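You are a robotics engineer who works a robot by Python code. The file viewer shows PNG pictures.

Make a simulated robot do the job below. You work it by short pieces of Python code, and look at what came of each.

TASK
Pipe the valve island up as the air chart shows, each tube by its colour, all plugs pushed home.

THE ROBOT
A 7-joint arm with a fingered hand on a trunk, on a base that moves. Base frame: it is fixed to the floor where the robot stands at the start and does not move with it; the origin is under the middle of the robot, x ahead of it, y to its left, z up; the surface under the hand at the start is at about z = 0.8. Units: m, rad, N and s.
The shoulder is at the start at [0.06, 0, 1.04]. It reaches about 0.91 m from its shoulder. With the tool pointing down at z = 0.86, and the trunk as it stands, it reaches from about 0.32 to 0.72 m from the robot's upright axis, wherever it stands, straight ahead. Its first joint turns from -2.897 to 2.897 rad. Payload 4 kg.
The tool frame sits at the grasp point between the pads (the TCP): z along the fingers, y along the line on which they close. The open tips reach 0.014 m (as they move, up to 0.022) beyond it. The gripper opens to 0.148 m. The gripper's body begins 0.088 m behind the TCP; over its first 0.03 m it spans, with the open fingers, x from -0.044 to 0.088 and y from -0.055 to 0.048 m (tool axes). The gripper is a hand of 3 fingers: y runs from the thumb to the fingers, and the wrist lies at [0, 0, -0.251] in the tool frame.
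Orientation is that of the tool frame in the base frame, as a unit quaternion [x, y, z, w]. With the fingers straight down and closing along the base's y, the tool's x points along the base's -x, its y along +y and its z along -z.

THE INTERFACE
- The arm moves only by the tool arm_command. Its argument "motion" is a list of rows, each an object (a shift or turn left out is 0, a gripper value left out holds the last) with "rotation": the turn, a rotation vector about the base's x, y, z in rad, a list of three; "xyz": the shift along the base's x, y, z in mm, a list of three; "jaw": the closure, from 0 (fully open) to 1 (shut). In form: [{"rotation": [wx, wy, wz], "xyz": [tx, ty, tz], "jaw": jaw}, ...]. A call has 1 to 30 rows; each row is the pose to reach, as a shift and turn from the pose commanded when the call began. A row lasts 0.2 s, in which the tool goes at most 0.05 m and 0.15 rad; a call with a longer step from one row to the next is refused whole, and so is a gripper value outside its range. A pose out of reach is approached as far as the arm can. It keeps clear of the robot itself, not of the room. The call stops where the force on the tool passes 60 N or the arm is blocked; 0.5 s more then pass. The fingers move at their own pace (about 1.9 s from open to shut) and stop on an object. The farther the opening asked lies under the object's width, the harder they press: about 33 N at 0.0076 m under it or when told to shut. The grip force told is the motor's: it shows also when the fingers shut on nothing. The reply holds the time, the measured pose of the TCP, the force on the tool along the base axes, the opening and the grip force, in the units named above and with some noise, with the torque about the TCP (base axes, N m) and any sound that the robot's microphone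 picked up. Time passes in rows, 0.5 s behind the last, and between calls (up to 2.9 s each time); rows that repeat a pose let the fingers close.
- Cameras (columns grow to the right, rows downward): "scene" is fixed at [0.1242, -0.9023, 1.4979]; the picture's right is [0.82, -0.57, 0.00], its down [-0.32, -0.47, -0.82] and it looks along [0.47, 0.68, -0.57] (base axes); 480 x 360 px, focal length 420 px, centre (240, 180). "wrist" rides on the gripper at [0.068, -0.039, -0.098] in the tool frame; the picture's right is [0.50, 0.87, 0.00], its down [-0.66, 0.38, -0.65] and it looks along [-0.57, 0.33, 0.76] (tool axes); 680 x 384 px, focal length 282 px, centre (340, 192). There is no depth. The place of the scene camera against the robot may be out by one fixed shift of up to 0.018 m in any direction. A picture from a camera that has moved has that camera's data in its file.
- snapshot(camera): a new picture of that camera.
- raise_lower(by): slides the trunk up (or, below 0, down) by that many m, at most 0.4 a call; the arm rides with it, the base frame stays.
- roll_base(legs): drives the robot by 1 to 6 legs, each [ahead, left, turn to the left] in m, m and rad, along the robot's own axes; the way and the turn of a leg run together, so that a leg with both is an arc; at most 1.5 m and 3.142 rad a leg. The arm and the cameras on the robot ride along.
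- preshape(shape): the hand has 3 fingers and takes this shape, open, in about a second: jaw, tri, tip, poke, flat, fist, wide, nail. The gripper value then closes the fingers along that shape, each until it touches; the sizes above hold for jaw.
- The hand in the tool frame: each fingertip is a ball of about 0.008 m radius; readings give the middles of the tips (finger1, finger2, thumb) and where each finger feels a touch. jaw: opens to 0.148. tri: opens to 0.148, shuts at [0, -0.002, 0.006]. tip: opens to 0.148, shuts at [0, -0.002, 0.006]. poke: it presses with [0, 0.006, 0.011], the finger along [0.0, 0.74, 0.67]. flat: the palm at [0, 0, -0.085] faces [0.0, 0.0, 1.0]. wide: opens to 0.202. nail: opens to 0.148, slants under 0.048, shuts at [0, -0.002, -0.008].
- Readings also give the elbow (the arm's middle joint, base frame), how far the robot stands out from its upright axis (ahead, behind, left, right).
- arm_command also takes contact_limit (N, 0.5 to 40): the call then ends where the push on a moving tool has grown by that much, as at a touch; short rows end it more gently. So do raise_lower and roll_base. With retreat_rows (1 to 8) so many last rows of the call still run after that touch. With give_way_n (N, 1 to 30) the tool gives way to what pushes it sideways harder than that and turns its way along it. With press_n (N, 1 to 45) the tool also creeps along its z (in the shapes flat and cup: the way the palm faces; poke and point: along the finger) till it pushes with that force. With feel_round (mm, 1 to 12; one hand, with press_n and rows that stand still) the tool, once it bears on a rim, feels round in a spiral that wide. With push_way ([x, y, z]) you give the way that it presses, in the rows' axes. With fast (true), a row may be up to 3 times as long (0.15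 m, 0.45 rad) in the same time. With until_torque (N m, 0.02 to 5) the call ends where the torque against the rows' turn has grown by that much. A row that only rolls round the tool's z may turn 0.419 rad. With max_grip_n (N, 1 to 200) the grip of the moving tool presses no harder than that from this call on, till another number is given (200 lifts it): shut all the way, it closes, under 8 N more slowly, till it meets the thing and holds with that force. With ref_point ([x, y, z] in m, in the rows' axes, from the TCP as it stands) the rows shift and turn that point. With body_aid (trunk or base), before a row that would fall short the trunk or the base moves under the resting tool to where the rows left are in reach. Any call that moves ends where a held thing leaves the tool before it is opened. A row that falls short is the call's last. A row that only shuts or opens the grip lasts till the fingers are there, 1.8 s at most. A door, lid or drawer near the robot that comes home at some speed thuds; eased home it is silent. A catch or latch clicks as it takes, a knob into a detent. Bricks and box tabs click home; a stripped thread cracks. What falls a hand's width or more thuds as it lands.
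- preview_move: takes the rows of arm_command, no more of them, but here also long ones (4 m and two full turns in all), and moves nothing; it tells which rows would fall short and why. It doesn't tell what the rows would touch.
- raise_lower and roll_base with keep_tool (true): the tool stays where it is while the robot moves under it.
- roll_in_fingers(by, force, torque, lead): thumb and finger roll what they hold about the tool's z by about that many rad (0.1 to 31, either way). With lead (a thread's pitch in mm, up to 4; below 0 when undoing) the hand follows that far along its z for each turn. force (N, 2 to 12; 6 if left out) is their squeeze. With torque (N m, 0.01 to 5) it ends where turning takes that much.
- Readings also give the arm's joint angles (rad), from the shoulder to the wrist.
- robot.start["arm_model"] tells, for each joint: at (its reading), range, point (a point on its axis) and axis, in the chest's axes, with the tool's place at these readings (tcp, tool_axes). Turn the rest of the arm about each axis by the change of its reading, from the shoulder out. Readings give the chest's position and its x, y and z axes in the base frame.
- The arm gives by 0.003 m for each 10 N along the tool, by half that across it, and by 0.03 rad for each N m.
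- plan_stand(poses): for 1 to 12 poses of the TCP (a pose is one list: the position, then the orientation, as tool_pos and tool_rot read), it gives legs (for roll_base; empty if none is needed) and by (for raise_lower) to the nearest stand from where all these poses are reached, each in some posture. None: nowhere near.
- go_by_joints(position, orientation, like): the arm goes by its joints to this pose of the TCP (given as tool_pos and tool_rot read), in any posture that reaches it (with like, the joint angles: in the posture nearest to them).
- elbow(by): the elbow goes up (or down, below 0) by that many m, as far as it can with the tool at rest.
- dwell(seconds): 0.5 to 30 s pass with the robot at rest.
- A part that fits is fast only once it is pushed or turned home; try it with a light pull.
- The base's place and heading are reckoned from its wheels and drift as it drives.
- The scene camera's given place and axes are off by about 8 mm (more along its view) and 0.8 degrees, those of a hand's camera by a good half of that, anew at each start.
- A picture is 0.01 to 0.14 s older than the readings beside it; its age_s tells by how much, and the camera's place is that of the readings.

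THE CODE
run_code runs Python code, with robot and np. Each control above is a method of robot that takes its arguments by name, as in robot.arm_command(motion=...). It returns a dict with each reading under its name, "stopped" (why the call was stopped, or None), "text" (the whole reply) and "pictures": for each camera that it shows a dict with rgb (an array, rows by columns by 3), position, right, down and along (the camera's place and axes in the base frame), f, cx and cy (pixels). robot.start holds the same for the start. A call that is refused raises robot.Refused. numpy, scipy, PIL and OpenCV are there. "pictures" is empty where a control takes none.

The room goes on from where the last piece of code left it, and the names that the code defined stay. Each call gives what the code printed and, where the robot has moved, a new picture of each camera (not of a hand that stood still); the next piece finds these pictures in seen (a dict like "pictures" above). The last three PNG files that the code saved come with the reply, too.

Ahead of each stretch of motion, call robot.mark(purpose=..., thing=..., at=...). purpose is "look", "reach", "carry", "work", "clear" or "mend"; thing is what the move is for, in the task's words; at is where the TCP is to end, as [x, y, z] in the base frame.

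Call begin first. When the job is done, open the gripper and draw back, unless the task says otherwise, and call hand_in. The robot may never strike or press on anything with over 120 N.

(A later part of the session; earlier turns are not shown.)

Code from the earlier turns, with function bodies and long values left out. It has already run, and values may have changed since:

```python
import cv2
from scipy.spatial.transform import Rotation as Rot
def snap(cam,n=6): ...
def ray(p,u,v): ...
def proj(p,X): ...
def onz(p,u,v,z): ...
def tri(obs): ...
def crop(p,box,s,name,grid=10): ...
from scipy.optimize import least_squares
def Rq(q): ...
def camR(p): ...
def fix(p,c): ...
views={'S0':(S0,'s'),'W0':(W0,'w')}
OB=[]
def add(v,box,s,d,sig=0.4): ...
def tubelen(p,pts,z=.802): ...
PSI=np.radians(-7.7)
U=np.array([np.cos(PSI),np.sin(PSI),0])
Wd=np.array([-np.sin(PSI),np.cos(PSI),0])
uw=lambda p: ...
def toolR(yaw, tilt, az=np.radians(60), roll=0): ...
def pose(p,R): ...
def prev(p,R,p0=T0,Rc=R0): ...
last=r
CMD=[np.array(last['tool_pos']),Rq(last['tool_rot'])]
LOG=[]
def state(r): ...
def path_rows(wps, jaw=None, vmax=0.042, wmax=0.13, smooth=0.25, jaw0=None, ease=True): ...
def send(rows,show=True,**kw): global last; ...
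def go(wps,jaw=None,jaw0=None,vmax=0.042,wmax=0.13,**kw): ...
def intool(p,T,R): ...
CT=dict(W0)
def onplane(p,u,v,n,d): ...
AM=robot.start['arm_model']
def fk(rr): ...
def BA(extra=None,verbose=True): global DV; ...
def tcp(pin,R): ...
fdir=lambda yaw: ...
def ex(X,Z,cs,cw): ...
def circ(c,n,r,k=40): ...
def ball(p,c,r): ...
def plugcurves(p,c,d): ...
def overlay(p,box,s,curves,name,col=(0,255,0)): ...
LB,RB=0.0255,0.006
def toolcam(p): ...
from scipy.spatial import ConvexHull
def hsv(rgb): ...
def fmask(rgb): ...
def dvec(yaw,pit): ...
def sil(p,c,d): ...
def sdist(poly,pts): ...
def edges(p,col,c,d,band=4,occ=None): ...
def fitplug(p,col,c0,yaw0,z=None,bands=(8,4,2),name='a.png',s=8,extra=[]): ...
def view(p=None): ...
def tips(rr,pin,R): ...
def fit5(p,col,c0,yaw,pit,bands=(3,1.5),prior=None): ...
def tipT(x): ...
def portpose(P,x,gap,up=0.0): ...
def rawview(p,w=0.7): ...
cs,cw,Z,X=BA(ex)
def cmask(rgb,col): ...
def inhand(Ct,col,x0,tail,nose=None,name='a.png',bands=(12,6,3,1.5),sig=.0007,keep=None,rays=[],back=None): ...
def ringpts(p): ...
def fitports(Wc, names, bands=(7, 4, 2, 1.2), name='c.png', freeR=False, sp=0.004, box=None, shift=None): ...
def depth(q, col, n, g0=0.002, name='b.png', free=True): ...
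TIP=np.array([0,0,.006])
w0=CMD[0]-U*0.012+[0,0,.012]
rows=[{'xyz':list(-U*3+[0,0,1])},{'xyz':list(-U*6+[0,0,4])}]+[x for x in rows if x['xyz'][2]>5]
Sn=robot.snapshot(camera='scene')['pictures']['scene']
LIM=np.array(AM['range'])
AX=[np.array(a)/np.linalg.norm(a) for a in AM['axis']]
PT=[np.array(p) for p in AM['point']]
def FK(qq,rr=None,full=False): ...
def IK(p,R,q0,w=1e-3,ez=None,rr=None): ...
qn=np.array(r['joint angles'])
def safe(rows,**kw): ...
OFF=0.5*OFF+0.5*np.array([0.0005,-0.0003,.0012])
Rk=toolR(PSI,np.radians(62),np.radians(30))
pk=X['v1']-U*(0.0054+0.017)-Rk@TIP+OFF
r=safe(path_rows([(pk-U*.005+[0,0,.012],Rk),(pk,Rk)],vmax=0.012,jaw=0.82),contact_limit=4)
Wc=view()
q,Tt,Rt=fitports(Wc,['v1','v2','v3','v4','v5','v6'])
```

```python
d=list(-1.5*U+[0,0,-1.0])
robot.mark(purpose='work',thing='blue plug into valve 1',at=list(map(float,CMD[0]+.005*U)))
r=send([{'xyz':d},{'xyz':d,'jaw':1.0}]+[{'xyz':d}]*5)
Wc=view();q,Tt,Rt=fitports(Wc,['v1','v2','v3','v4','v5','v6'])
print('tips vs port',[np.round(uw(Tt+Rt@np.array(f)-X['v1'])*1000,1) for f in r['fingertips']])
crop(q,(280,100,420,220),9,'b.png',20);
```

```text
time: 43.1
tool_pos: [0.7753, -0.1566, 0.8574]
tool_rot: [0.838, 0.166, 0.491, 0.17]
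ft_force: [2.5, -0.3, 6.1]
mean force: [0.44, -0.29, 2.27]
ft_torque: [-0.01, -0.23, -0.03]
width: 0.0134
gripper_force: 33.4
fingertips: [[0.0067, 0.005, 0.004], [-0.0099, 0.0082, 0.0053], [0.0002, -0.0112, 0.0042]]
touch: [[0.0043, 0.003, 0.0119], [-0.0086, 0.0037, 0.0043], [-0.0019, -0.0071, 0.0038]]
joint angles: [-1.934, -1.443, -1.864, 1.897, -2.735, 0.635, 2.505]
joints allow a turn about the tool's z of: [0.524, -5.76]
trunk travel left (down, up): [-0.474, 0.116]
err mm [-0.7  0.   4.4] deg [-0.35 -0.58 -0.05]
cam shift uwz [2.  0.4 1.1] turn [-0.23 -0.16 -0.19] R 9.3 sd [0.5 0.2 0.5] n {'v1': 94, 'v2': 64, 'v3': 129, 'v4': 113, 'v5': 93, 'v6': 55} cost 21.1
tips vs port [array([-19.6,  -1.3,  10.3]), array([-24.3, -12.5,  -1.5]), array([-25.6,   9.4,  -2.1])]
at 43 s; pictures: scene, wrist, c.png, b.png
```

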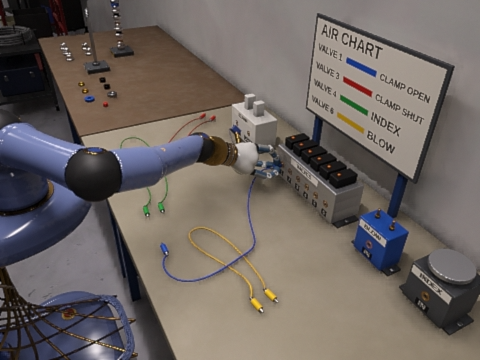

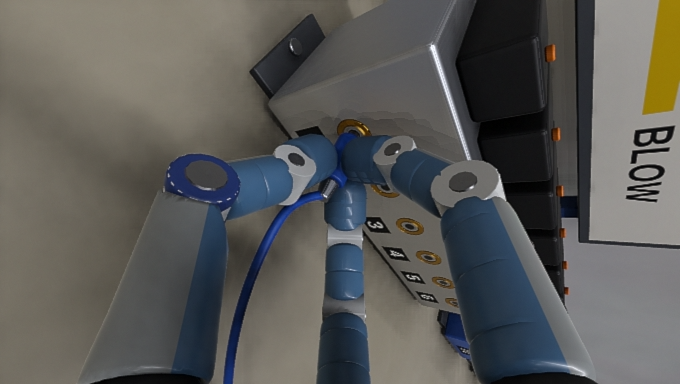

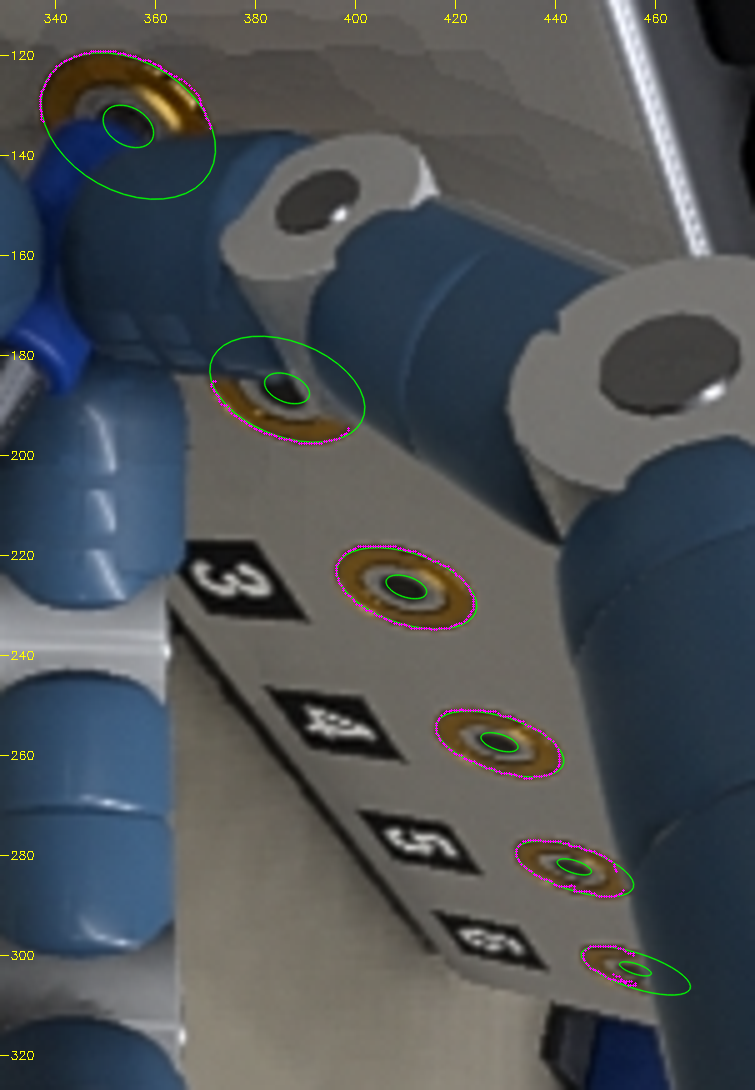

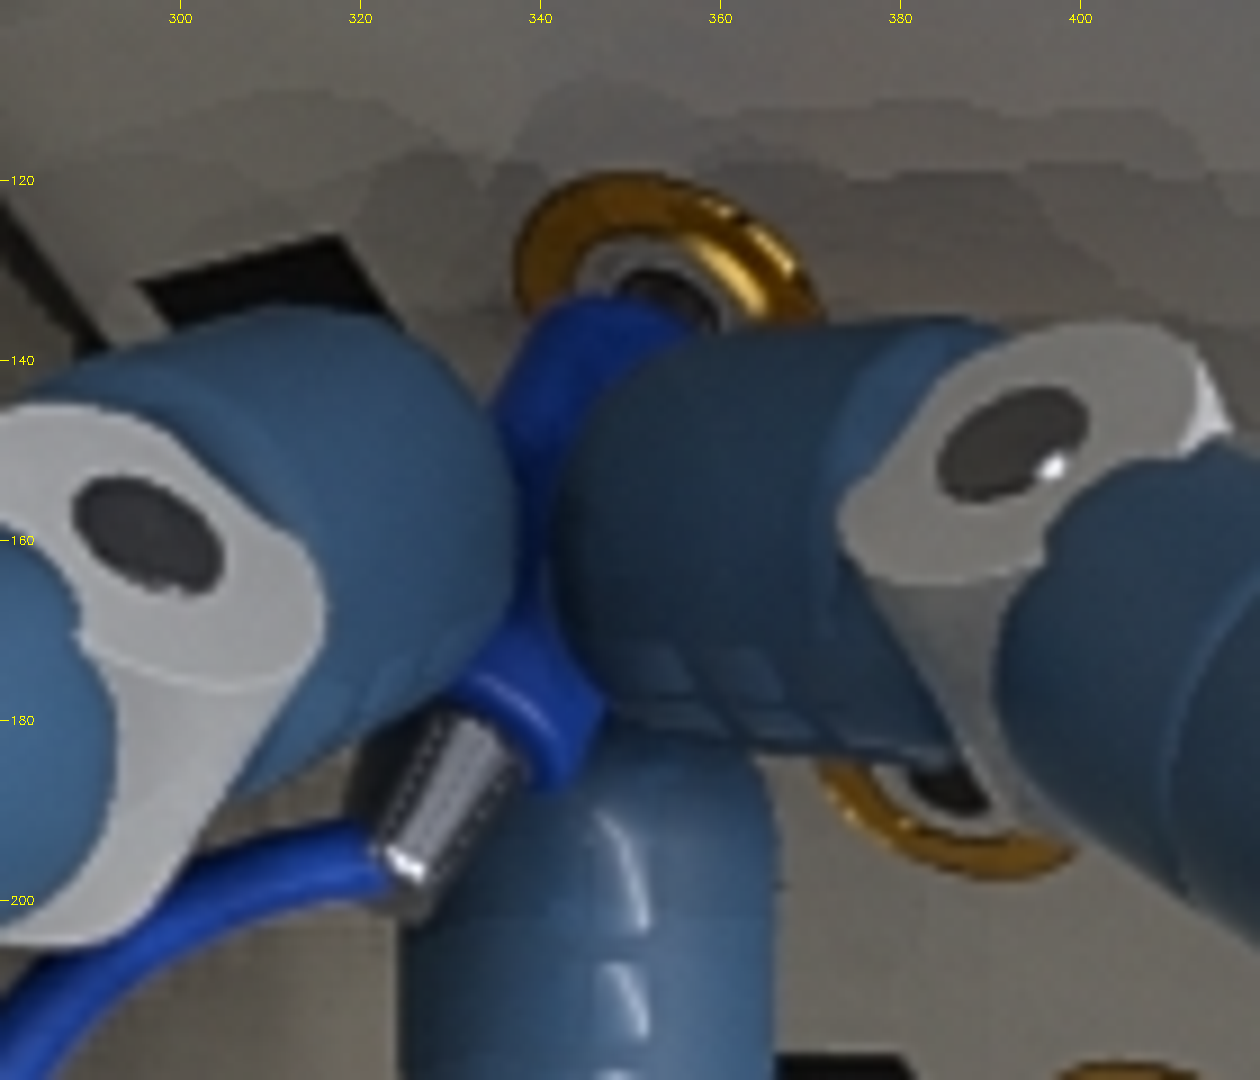

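```python
P0=np.array(last['tool_pos'])
r=send([{'xyz':list(U*a)} for a in (2,4,6,8,10,12,14,16)],contact_limit=28)
print('moved',uw(np.array(r['tool_pos'])-P0)*1000,'F',uw(np.array(r['ft_force'])))
Wc=view();q,Tt,Rt=fitports(Wc,['v1','v3','v4','v5'])
print('tips vs port',[np.round(uw(Tt+Rt@np.array(f)-X['v1'])*1000,1) for f in r['fingertips']])
overlay(q,(280,100,420,220),9,plugcurves(q,X['v1']-U*LB/2,U)[:2],'b.png')
```

```text
time: 45.2
tool_pos: [0.7897, -0.1567, 0.8569]
tool_rot: [0.839, 0.167, 0.489, 0.168]
ft_force: [-3.4, 1.9, 6.6]
ft_torque: [0.02, -0.01, -0.01]
width: 0.0069
gripper_force: 22.7
fingertips: [[0.0093, 0.0044, 0.0053], [-0.0048, 0.0093, 0.0051], [0.0006, -0.0134, 0.0073]]
touch: [-, [-0.0049, 0.0039, 0.0078], [-0.0039, -0.0067, 0.0066]]
joint angles: [-1.967, -1.44, -1.866, 1.847, -2.698, 0.616, 2.485]
joints allow a turn about the tool's z of: [0.524, -5.76]
trunk travel left (down, up): [-0.474, 0.116]
err mm [-2.1  2.1  3.9] deg [-0.23 -0.27  0.1 ]
moved [14.2836  1.8303 -0.5   ] F [-3.6239  1.4273  6.6   ]
cam shift uwz [-1.5  1.   3.1] turn [-0.24 -0.03 -0.14] R 9.3 sd [0.6 0.3 0.6] n {'v1': 30, 'v3': 130, 'v4': 115, 'v5': 109} cost 10.5
tips vs port [array([-5.4,  1.4, 12.7]), array([-10.1, -10. ,   4.2]), array([-11.2,  12.3,  -2.9])]
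at 45 s; pictures: scene, wrist, c.png, b.png
```

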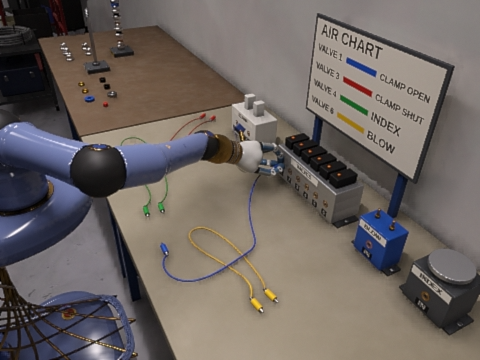

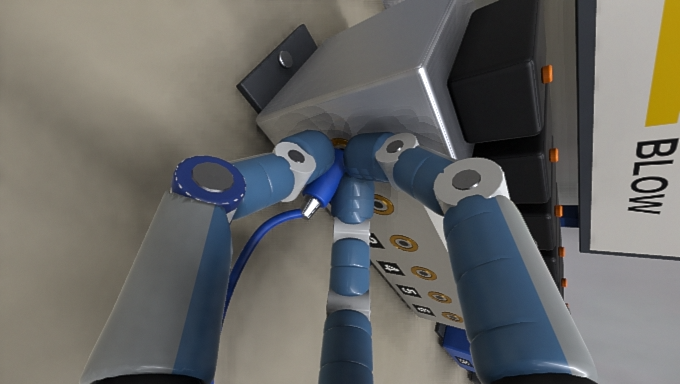

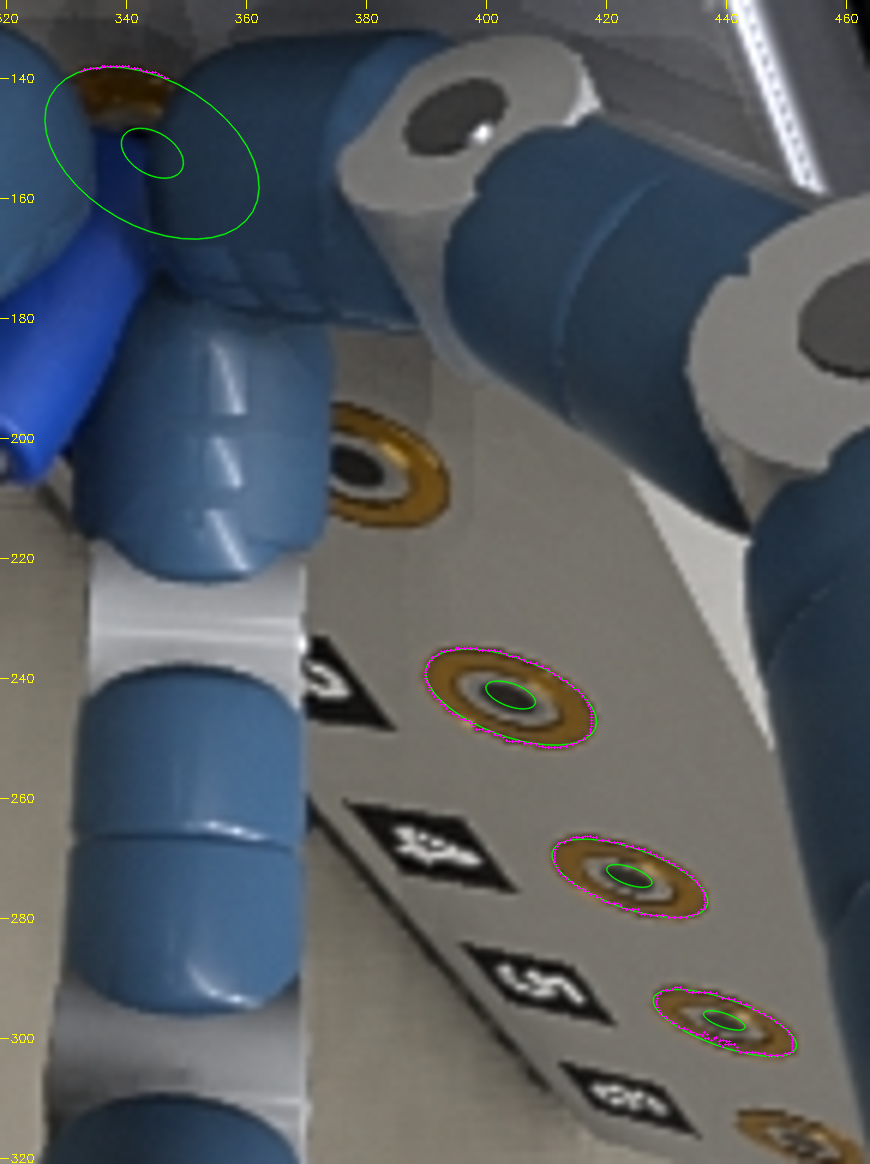

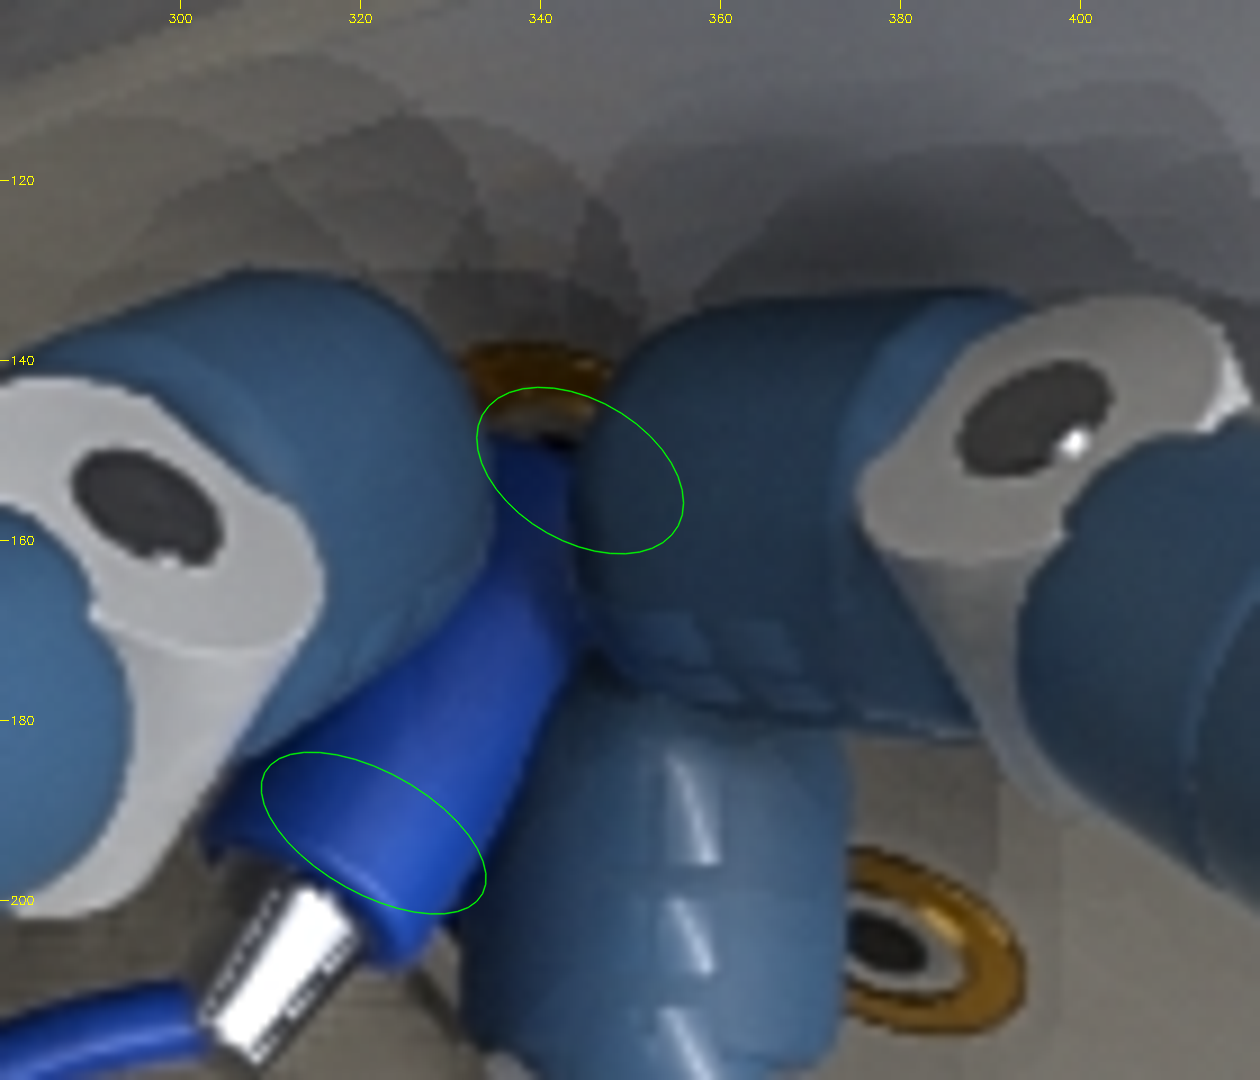

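```python
P0=np.array(last['tool_pos'])
robot.mark(purpose='work',thing='blue plug in valve 1, light pull',at=list(map(float,CMD[0]-.008*U)))
r=send([{'xyz':list(-U*a+[0,0,1.5])} for a in (2,4,6,8,8,8)])
print('moved',uw(np.array(r['tool_pos'])-P0)*1000,'F',uw(np.array(r['ft_force'])))
Wc=view();q,Tt,Rt=fitports(Wc,['v1','v3','v4','v5'])
print('tips vs port',[np.round(uw(Tt+Rt@np.array(f)-X['v1'])*1000,1) for f in r['fingertips']])
overlay(q,(280,100,420,220),9,plugcurves(q,X['v1']-U*(LB/2+.0055),U)[:2],'b.png')
print([ (l['time'],[k for k in l if 'sound' in k or 'heard' in k]) for l in LOG][-14:])
```

```text
time: 46.9
tool_pos: [0.7828, -0.1554, 0.8576]
tool_rot: [0.839, 0.166, 0.49, 0.168]
ft_force: [-0.5, 1.1, 6.3]
mean force: [1.25, 2.08, 4.86]
ft_torque: [0.0, -0.06, 0.04]
width: 0.0046
gripper_force: 5.2
fingertips: [[0.0064, -0.0029, 0.0037], [0.003, 0.0078, 0.003], [-0.0003, -0.0117, 0.0043]]
joint angles: [-1.951, -1.442, -1.861, 1.868, -2.705, 0.625, 2.485]
joints allow a turn about the tool's z of: [0.524, -5.76]
trunk travel left (down, up): [-0.474, 0.116]
err mm [-1.1  2.3  3.1] deg [-0.16 -0.39  0.02]
moved [-7.012   0.3638  0.7   ] F [-0.6429  1.0231  6.3   ]
cam shift uwz [1.1 1.7 2.9] turn [-0.02 -0.06 -0.06] R 9.3 sd [1.  0.9 0.9] n {'v1': 0, 'v3': 128, 'v4': 113, 'v5': 92} cost 8.7
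tips vs port [array([-14.9,   7.3,   9. ]), array([-14.4,  -3.7,  11.5]), array([-19.1,  11.6,  -0.3])]
[(17.0, []), (18.4, []), (20.6, []), (21.9, []), (25.8, []), (27.2, []), (29.6, []), (31.6, []), (33.8, []), (38.9, []), (40.8, []), (43.1, []), (45.2, []), (46.9, [])]
at 47 s; pictures: scene, wrist, c.png, b.png
```

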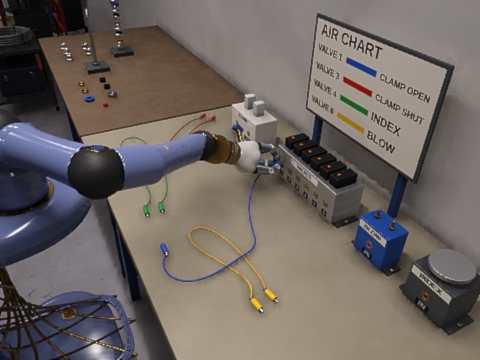

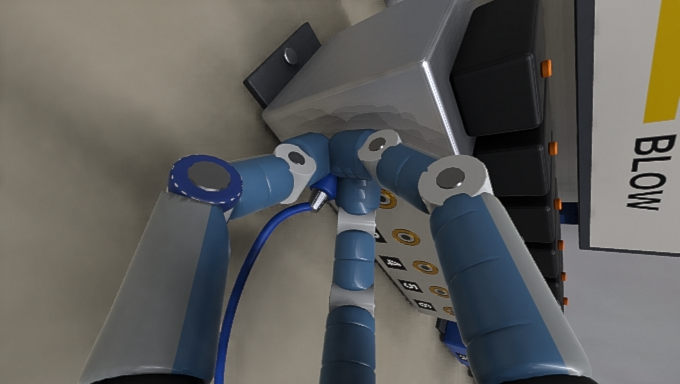

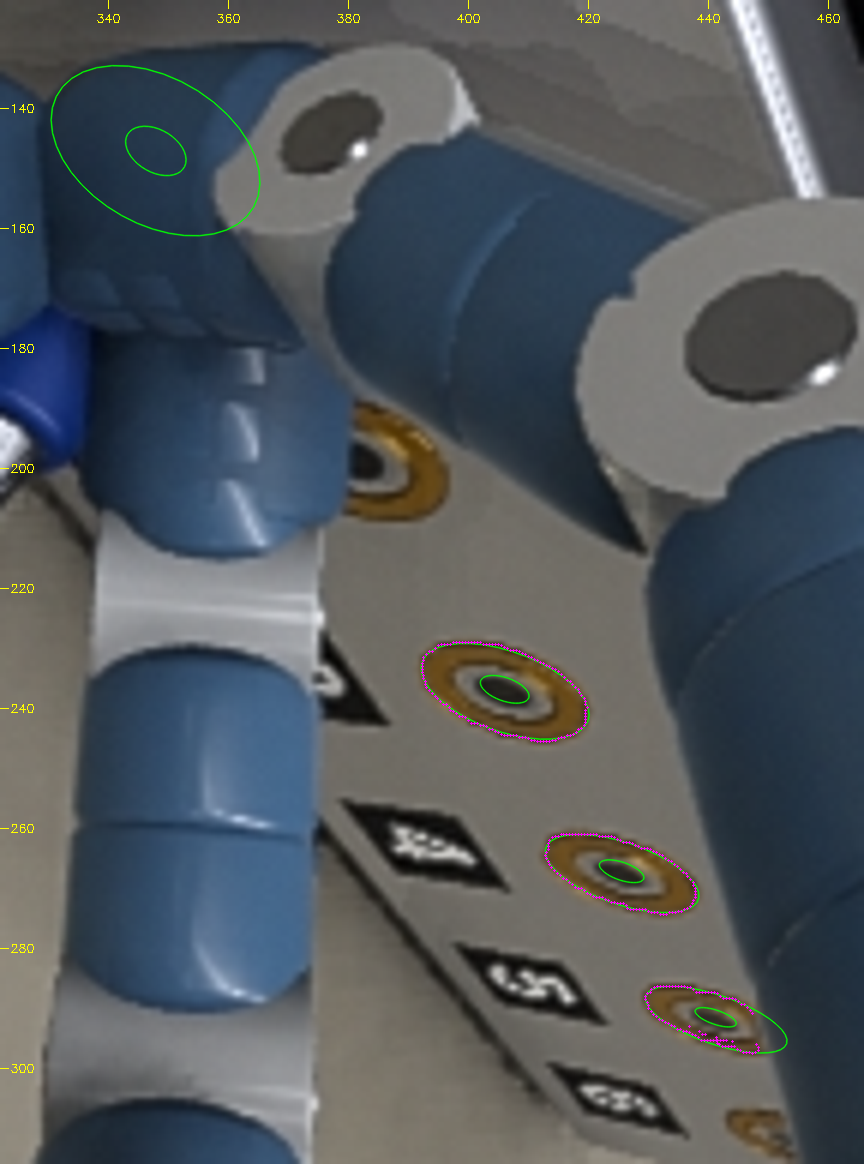

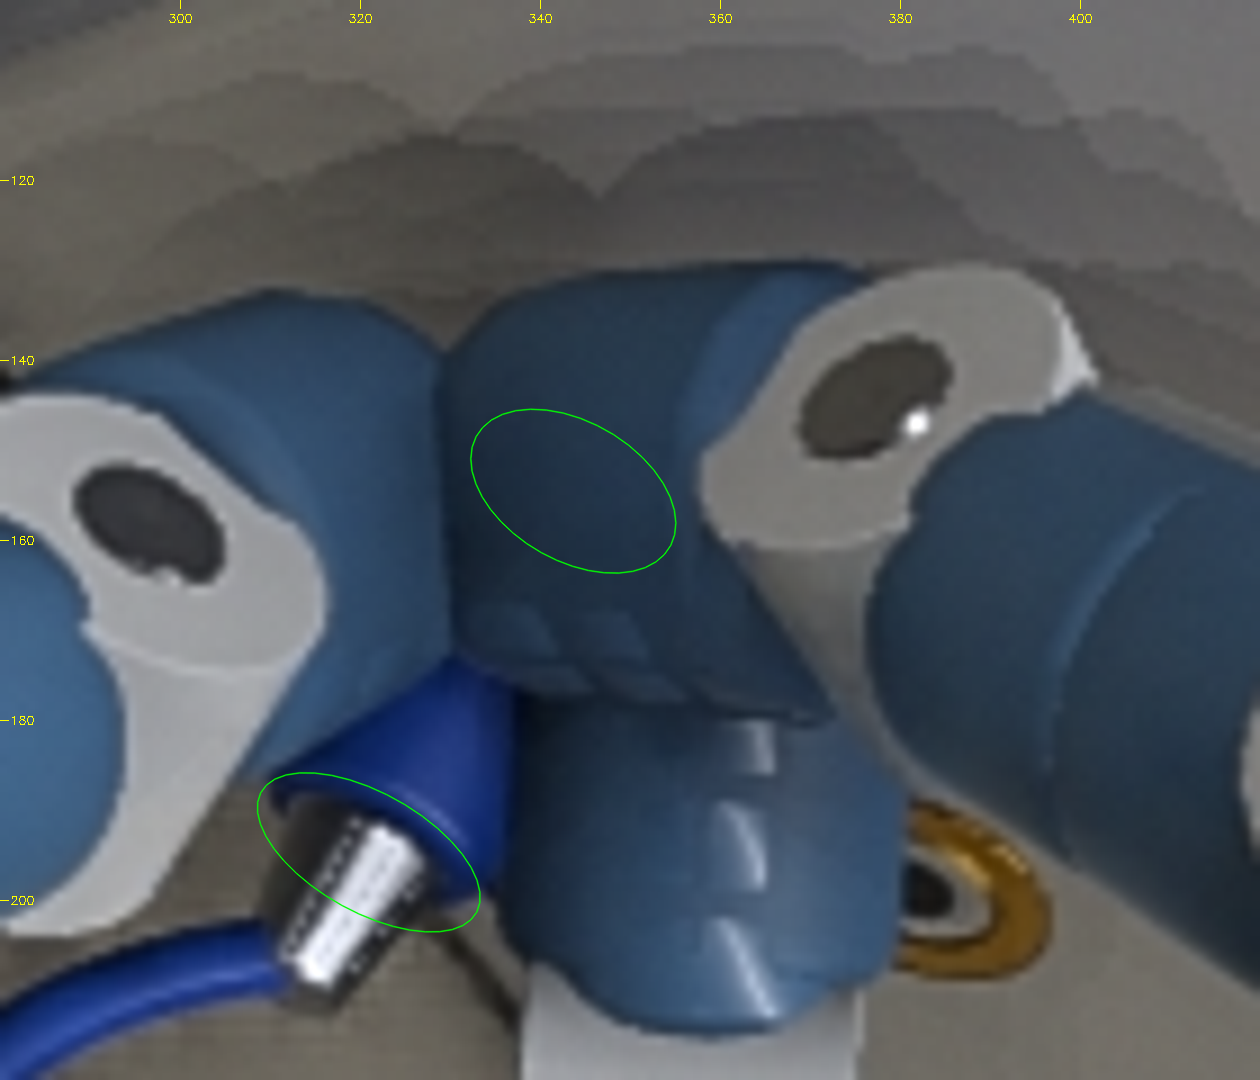

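```python
CMD[0],CMD[1]=CMD[0],CMD[1]
Rr_=toolR(PSI,np.radians(35),np.radians(55))
pr=X['v1']-U*0.16+[0,0,.15]-0.03*Wd
robot.mark(purpose='clear',thing='blue plug in valve 1',at=list(map(float,pr)))
rows=path_rows([(CMD[0]-U*.012+[0,0,.035],CMD[1]),(pr,Rr_)],jaw=0.8)
r=safe([{'xyz':[0,0,2],'jaw':0.8}]+rows)
Sn=robot.snapshot(camera='scene')['pictures']['scene'];crop(Sn,(140,220,220,300),12,'a.png');crop(Sn,(250,145,300,190),20,'b.png');
Rh=toolR(np.radians(90),np.radians(4),np.radians(90));ph=np.array([0.398,-0.25,0.93])
qn=np.array(r['joint angles'])
for q0 in ([0.8,0.1,0,1.9,0,1.2,-2.3],[0.3,0.3,0.6,1.9,0,1.2,-2.3],[1.2,0.4,0.3,1.9,0,1.2,-2.3],[0,0.3,0.3,1.9,0,1.2,-2.3]):
    qq,e=IK(ph,Rh,np.array(q0),w=.02);print(np.round(qq,2),round(e,4),np.round(FK(qq,full=True)[3],2))
    P=np.array([FK(qn+(qq-qn)*s)[0] for s in np.linspace(0,1,9)]);print(np.round(P,2).tolist())
```

```text
time: 49.3
tool_pos: [0.6425, -0.1679, 1.0021]
tool_rot: [0.873, 0.382, 0.259, 0.158]
ft_force: [0.1, -0.6, 0.1]
ft_torque: [-0.03, 0.03, 0.02]
width: 0.0307
gripper_force: 0.1
fingertips: [[0.0193, 0.012, 0.0056], [-0.0202, 0.0121, 0.0059], [0.0005, -0.0224, 0.0057]]
joint angles: [-1.639, -0.756, -1.648, 1.939, -1.061, 0.675, 1.044]
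joints allow a turn about the tool's z of: [2.967, -4.189]
trunk travel left (down, up): [-0.474, 0.116]
err mm [-0.4  1.1  1.2] deg [-0.05 -0.32 -0.04]
[ 0.86  0.29  0.04  1.94  0.04  0.96 -2.54] 0.0001 [ 0.24 -0.04  1.35]
[[0.64, -0.17, 1.0], [0.59, -0.22, 1.08], [0.55, -0.24, 1.13], [0.51, -0.25, 1.15], [0.49, -0.25, 1.14], [0.47, -0.25, 1.1], [0.45, -0.26, 1.05], [0.42, -0.26, 0.99], [0.4, -0.25, 0.93]]
[ 0.93  0.29  0.13  1.94  0.01  0.96 -2.52] 0.0002 [ 0.23 -0.05  1.35]
[[0.64, -0.17, 1.0], [0.59, -0.22, 1.08], [0.55, -0.24, 1.13], [0.51, -0.25, 1.15], [0.49, -0.25, 1.14], [0.47, -0.25, 1.1], [0.45, -0.26, 1.05], [0.42, -0.26, 0.98], [0.4, -0.25, 0.93]]
[ 1.14  0.31  0.38  1.94 -0.08  0.96 -2.43] 0.0001 [ 0.21 -0.06  1.35]
[[0.64, -0.17, 1.0], [0.59, -0.22, 1.09], [0.54, -0.24, 1.15], [0.51, -0.25, 1.17], [0.49, -0.25, 1.15], [0.47, -0.26, 1.11], [0.45, -0.26, 1.04], [0.42, -0.26, 0.98], [0.4, -0.25, 0.93]]
[ 0.69  0.3  -0.16  1.94  0.1   0.97 -2.61] 0.0002 [ 0.25 -0.03  1.35]
[[0.64, -0.17, 1.0], [0.59, -0.22, 1.07], [0.55, -0.24, 1.12], [0.51, -0.25, 1.13], [0.49, -0.25, 1.13], [0.47, -0.25, 1.09], [0.44, -0.26, 1.05], [0.42, -0.26, 0.99], [0.4, -0.25, 0.93]]
at 49 s; pictures: scene, wrist, a.png, b.png
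```

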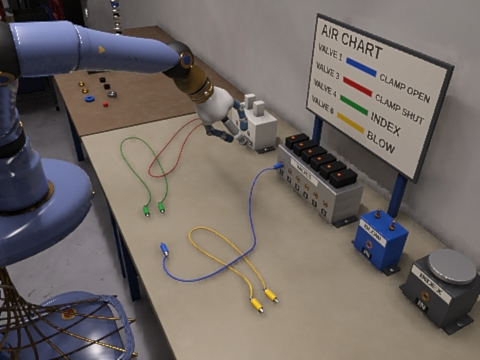

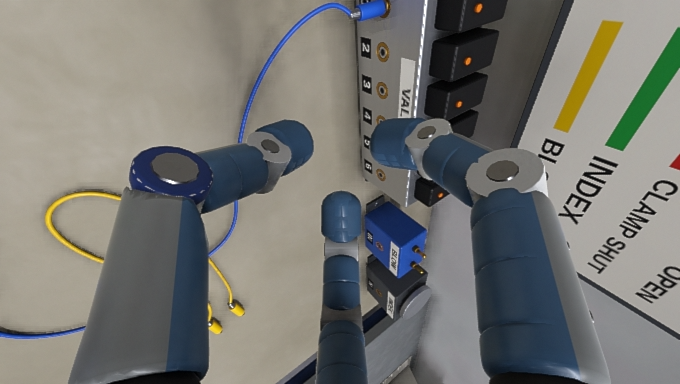

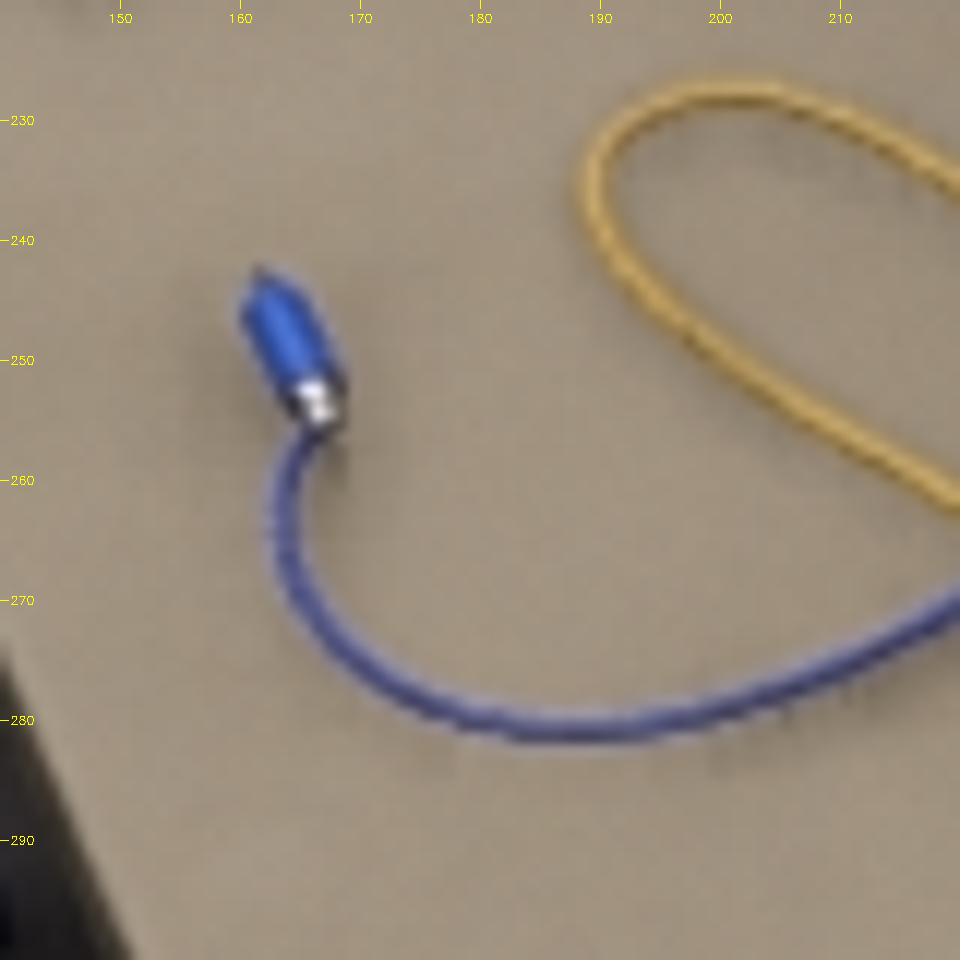

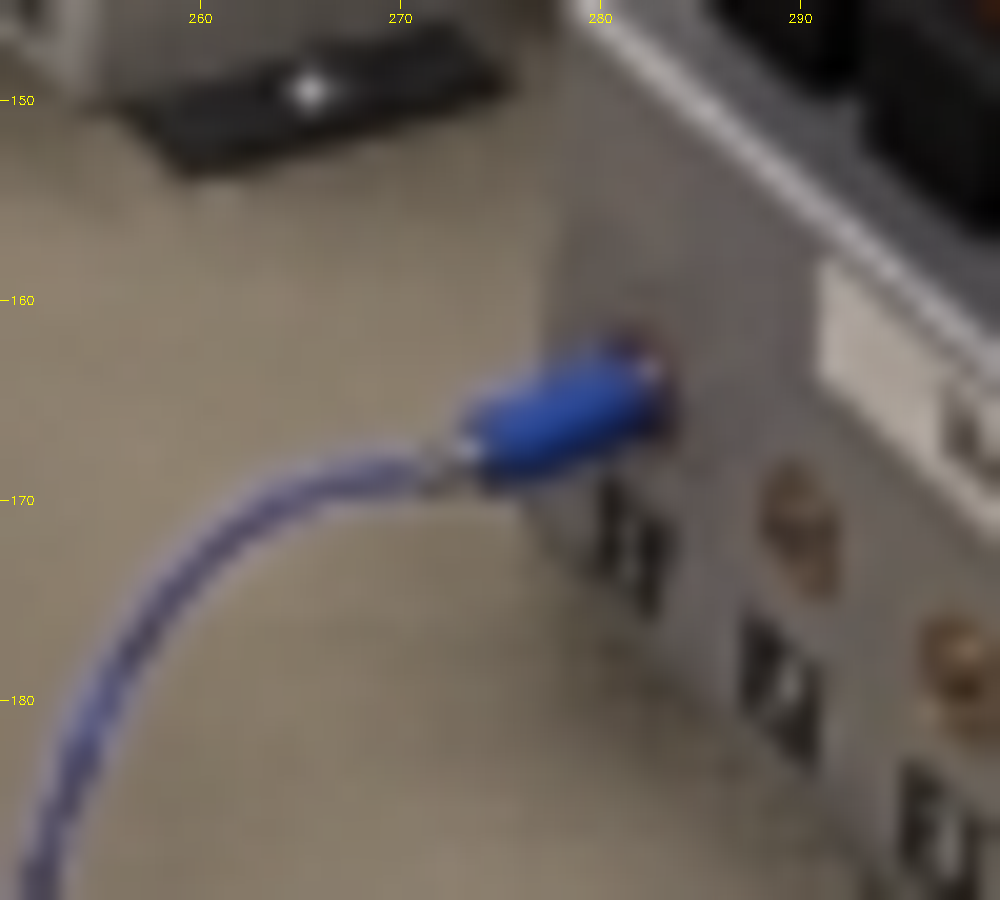

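```python
W9raw=robot.snapshot(camera='wrist')['pictures']['wrist'];Wc=view(W9raw)
q,Tt,Rt=fitports(Wc,['v1','v2','v3','v4','v6'])
xg=depth(q,'blue','v1',0.003)
crop(Wc,(335,0,410,70),16,'a.png');
crop(Wc,(350,190,440,330),8,'c.png');
```

```text
cam shift uwz [ 1.6  1.1 -0.5] turn [ 0.16  0.14 -0.08] R 9.3 sd [1.2 0.9 1.1] n {'v1': 41, 'v2': 91, 'v3': 80, 'v4': 27, 'v6': 61} cost 18.1
v1 gap mm 2.0 slant [ 1.6 -0.1] n 148
at 49 s; pictures: b.png, a.png, c.png
```

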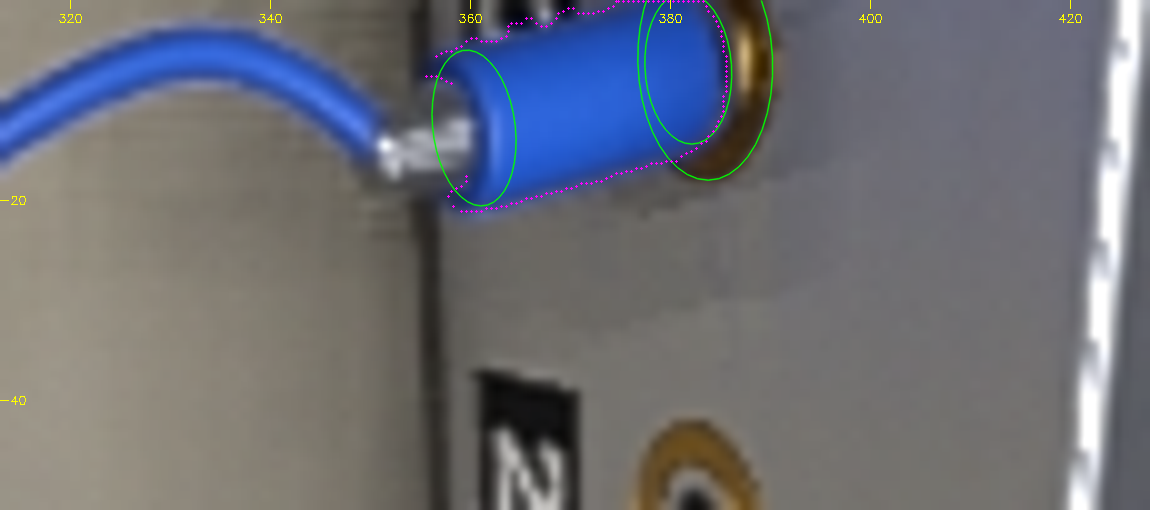

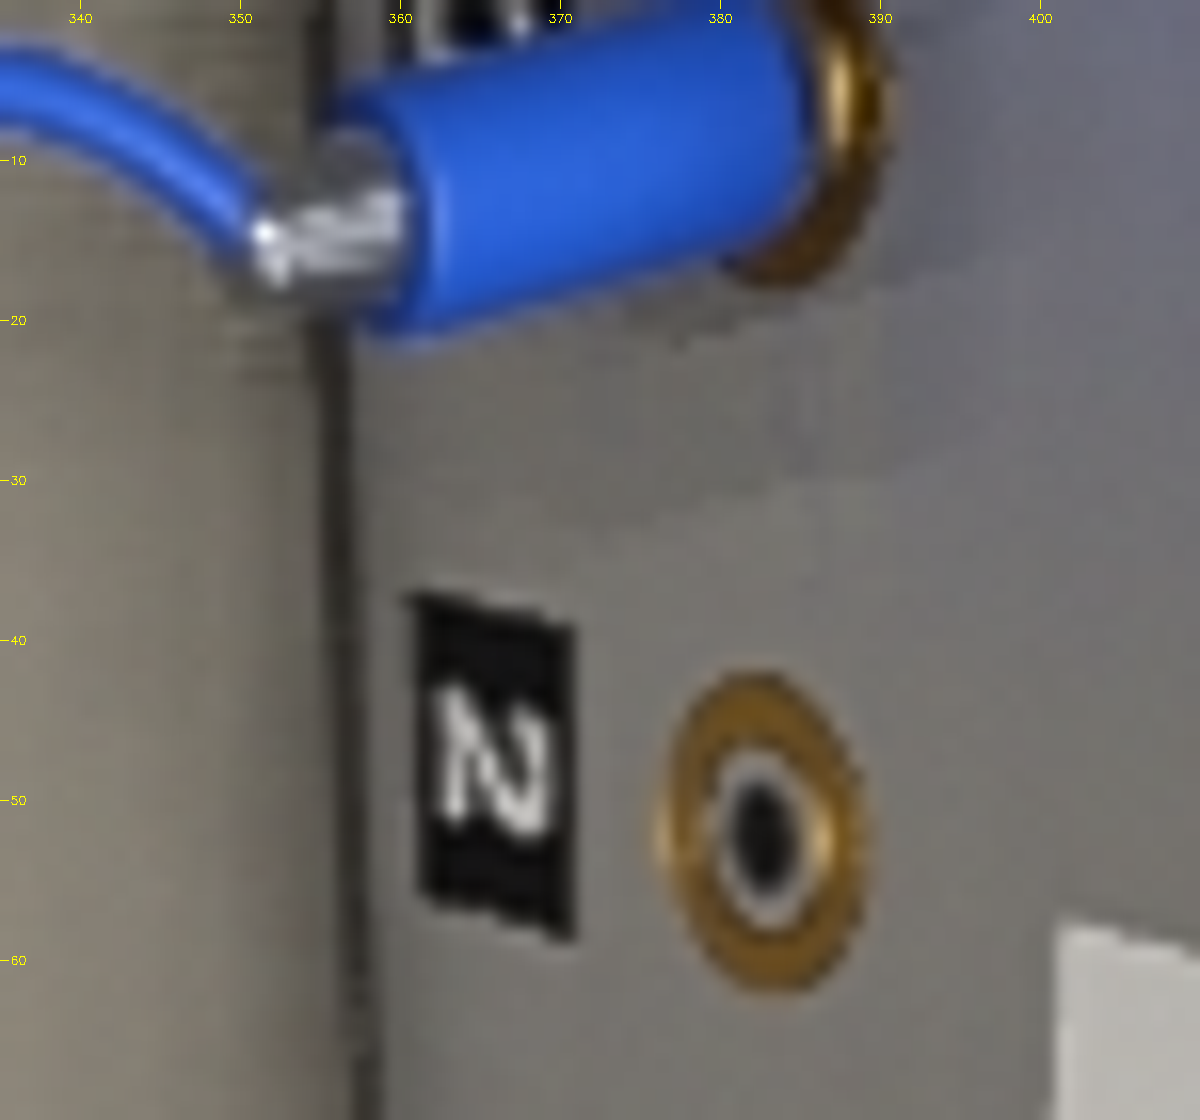

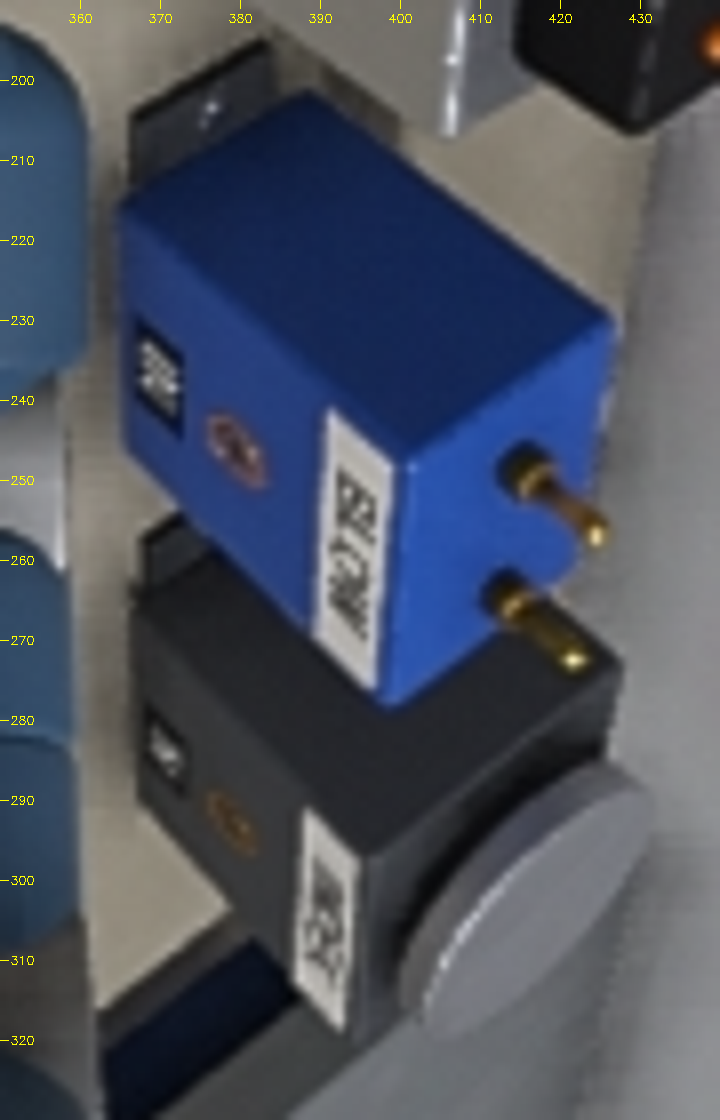

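```python
views['W9']=(rawview(W9raw),'w')
add('W9',(350,190),8,{'blow':(236,451),'index':(232,822)},0.4)
add('W9',(335,0),16,{'v2':(765,835)},0.3)
for n in ('v3','v6'): OB.append(('W9',n,*proj(q,X[n]),0.4))
cs,cw,Z,X=BA(ex,verbose=False);Cc=fix(CT,cw);print(cw,Z['plug'],{k:np.round(uw(X[k]),4) for k in ('v1','v6','cR','cL','blow','index')})
Sc=fix(Sn,cs)
def sceneplug(Sc,col,a,b,name='a.png'):
    A=onz(Sc,*a,Z['plug']);B=onz(Sc,*b,Z['plug']);d=B-A;yaw=np.arctan2(d[1],d[0]);c=(A+B)/2
    print('rough',c,np.degrees(yaw),np.linalg.norm(d));return c,yaw
cA,yA=sceneplug(Sc,'blue',(166.6,255.3),(161.4,242.2))
AZ=np.radians(90);TH=np.radians(3)
Rh=toolR(yA,TH,AZ);ph=cA-0.018*fdir(yA)+[0,0,.075]
qq,e=IK(ph,Rh,np.array([0.9,0.3,0.1,1.9,0,1.0,-2.4]),w=.02);print(qq,e)
robot.mark(purpose='reach',thing='blue tube, second plug',at=list(map(float,ph)))
r=robot.go_by_joints(position=list(map(float,ph)),orientation=list(map(float,Rot.from_matrix(Rh).as_quat())),like=list(map(float,qq)))
print(r['text']);last=r;CMD[0],CMD[1]=ph.copy(),Rh.copy();print(np.array(r['tool_pos'])-ph)
```

```text
[-0.0017  0.0022  0.0007 -0.0061  0.0066 -0.0005] 0.807886378047435 {'v1': array([ 0.819 , -0.0513,  0.8509]), 'v6': array([ 0.8193, -0.2513,  0.8508]), 'cR': array([0.8192, 0.1486, 0.8508]), 'cL': array([0.8197, 0.2293, 0.8509]), 'blow': array([ 0.8185, -0.4113,  0.8508]), 'index': array([ 0.819 , -0.5718,  0.8508])}
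rough [ 0.3919 -0.2345  0.8079] 78.0225899344784 0.04593865626179523
[ 0.9096  0.3538  0.0743  2.0288  0.0173  0.7959 -2.3454] 8.358897714045096e-05
time: 53.5
tool_pos: [0.3878, -0.252, 0.8825]
tool_rot: [0.104, 0.994, 0.026, 0.004]
ft_force: [-0.6, 0.3, -0.2]
ft_torque: [0.01, 0.02, 0.02]
width: 0.0307
gripper_force: 0.0
shape: jaw
fingertips: [[0.0193, 0.012, 0.0056], [-0.0202, 0.0121, 0.0059], [0.0005, -0.0224, 0.0057]]
joint angles: [0.911, 0.354, 0.073, 2.025, 0.021, 0.799, -2.349]
elbow: [0.2391, -0.0615, 1.3412]
trunk travel left (down, up): [-0.474, 0.116]
robot x, y, heading: [0.1021, 0.0782, -0.137]
stands out: [0.389, 0.353, 0.318, 0.359]
chest position: [0.1025, 0.0745, 1.0388]
chest axes: [[0.9913, -0.1316, -0.0001], [0.1316, 0.9913, 0.0001], [0.0001, -0.0001, 1.0]]
[-0.0004  0.0001 -0.0004]
at 54 s; pictures: scene, wrist
```

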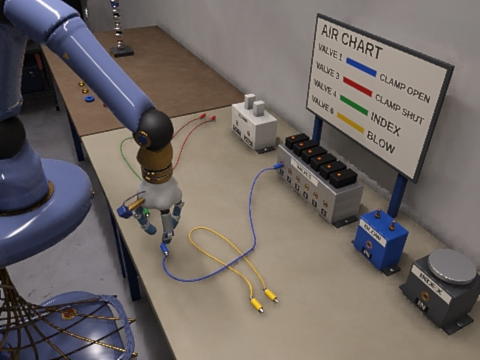

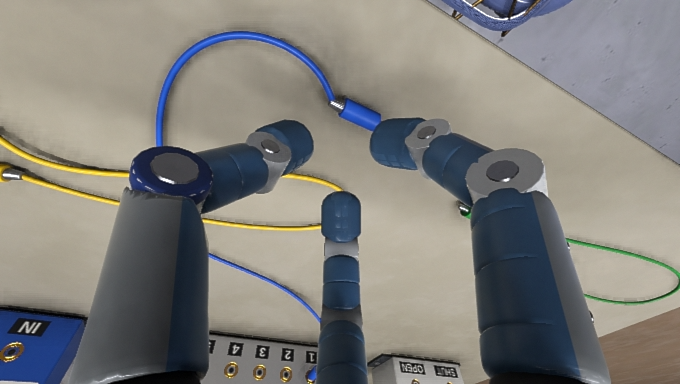

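```python
ZP=0.8073
def edges(p,col,c,d,band=4,occ=None):
    rgb=p['rgb'];big=cv2.resize(rgb,None,fx=4,fy=4,interpolation=cv2.INTER_CUBIC)
    m=cmask(big,col).astype(np.uint8)
    m=cv2.morphologyEx(m,cv2.MORPH_OPEN,np.ones((3,3),np.uint8))
    cn=np.vstack([x[:,0] for x in cv2.findContours(m,cv2.RETR_EXTERNAL,cv2.CHAIN_APPROX_NONE)[0]])
    fm=cv2.dilate(cv2.morphologyEx((fmask(big)&(m==0)).astype(np.uint8),cv2.MORPH_OPEN,np.ones((7,7),np.uint8)),np.ones((17,17),np.uint8))
    pts=(cn[fm[cn[:,1],cn[:,0]]==0]+.5)/4
    pts=pts[np.abs(sdist(sil(p,c,d),pts))<band]
    # the ferrule hides the middle of the rear face
    P=np.vstack([circ(c-d*LB/2,d,.0048),circ(c-d*(LB/2+.009),d,.0035)]);a=proj(p,P);a=a[ConvexHull(a).vertices]
    if band<=4.01: pts=pts[sdist(a,pts)>0.3]
    return pts[::2]
Wc=view()
cA,yA=fitplug(Wc,'blue',cA,yA,z=ZP,bands=(10,6,3,1.5))
def tailpose(c,yaw,th=np.radians(2.5),back=0.0105):
    R=toolR(yaw,th,np.radians(90));p=c-fdir(yaw)*(LB/2+back);p[2]=ZP+.002
    return p-R@TIP,R
def showland(Wc,p,R,rr=.020,name='b.png'):
    T=[p+R@np.array([rr*np.cos(a),rr*np.sin(a),.006]) for a in np.radians([30,150,270])];u=proj(Wc,p).astype(int)
    overlay(Wc,(max(0,u[0]-90),max(0,u[1]-70),min(680,u[0]+90),min(384,u[1]+70)),6,[circ(np.r_[t_[:2],.803],np.array([0,0,1.]),.008) for t_ in T],name)
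pg,Rg=tailpose(cA,yA);showland(Wc,pg,Rg)
```

```text
plug [ 0.3939 -0.233   0.8073] yaw 81.0 n 150 rms 0.28
at 54 s; pictures: a.png, b.png
```

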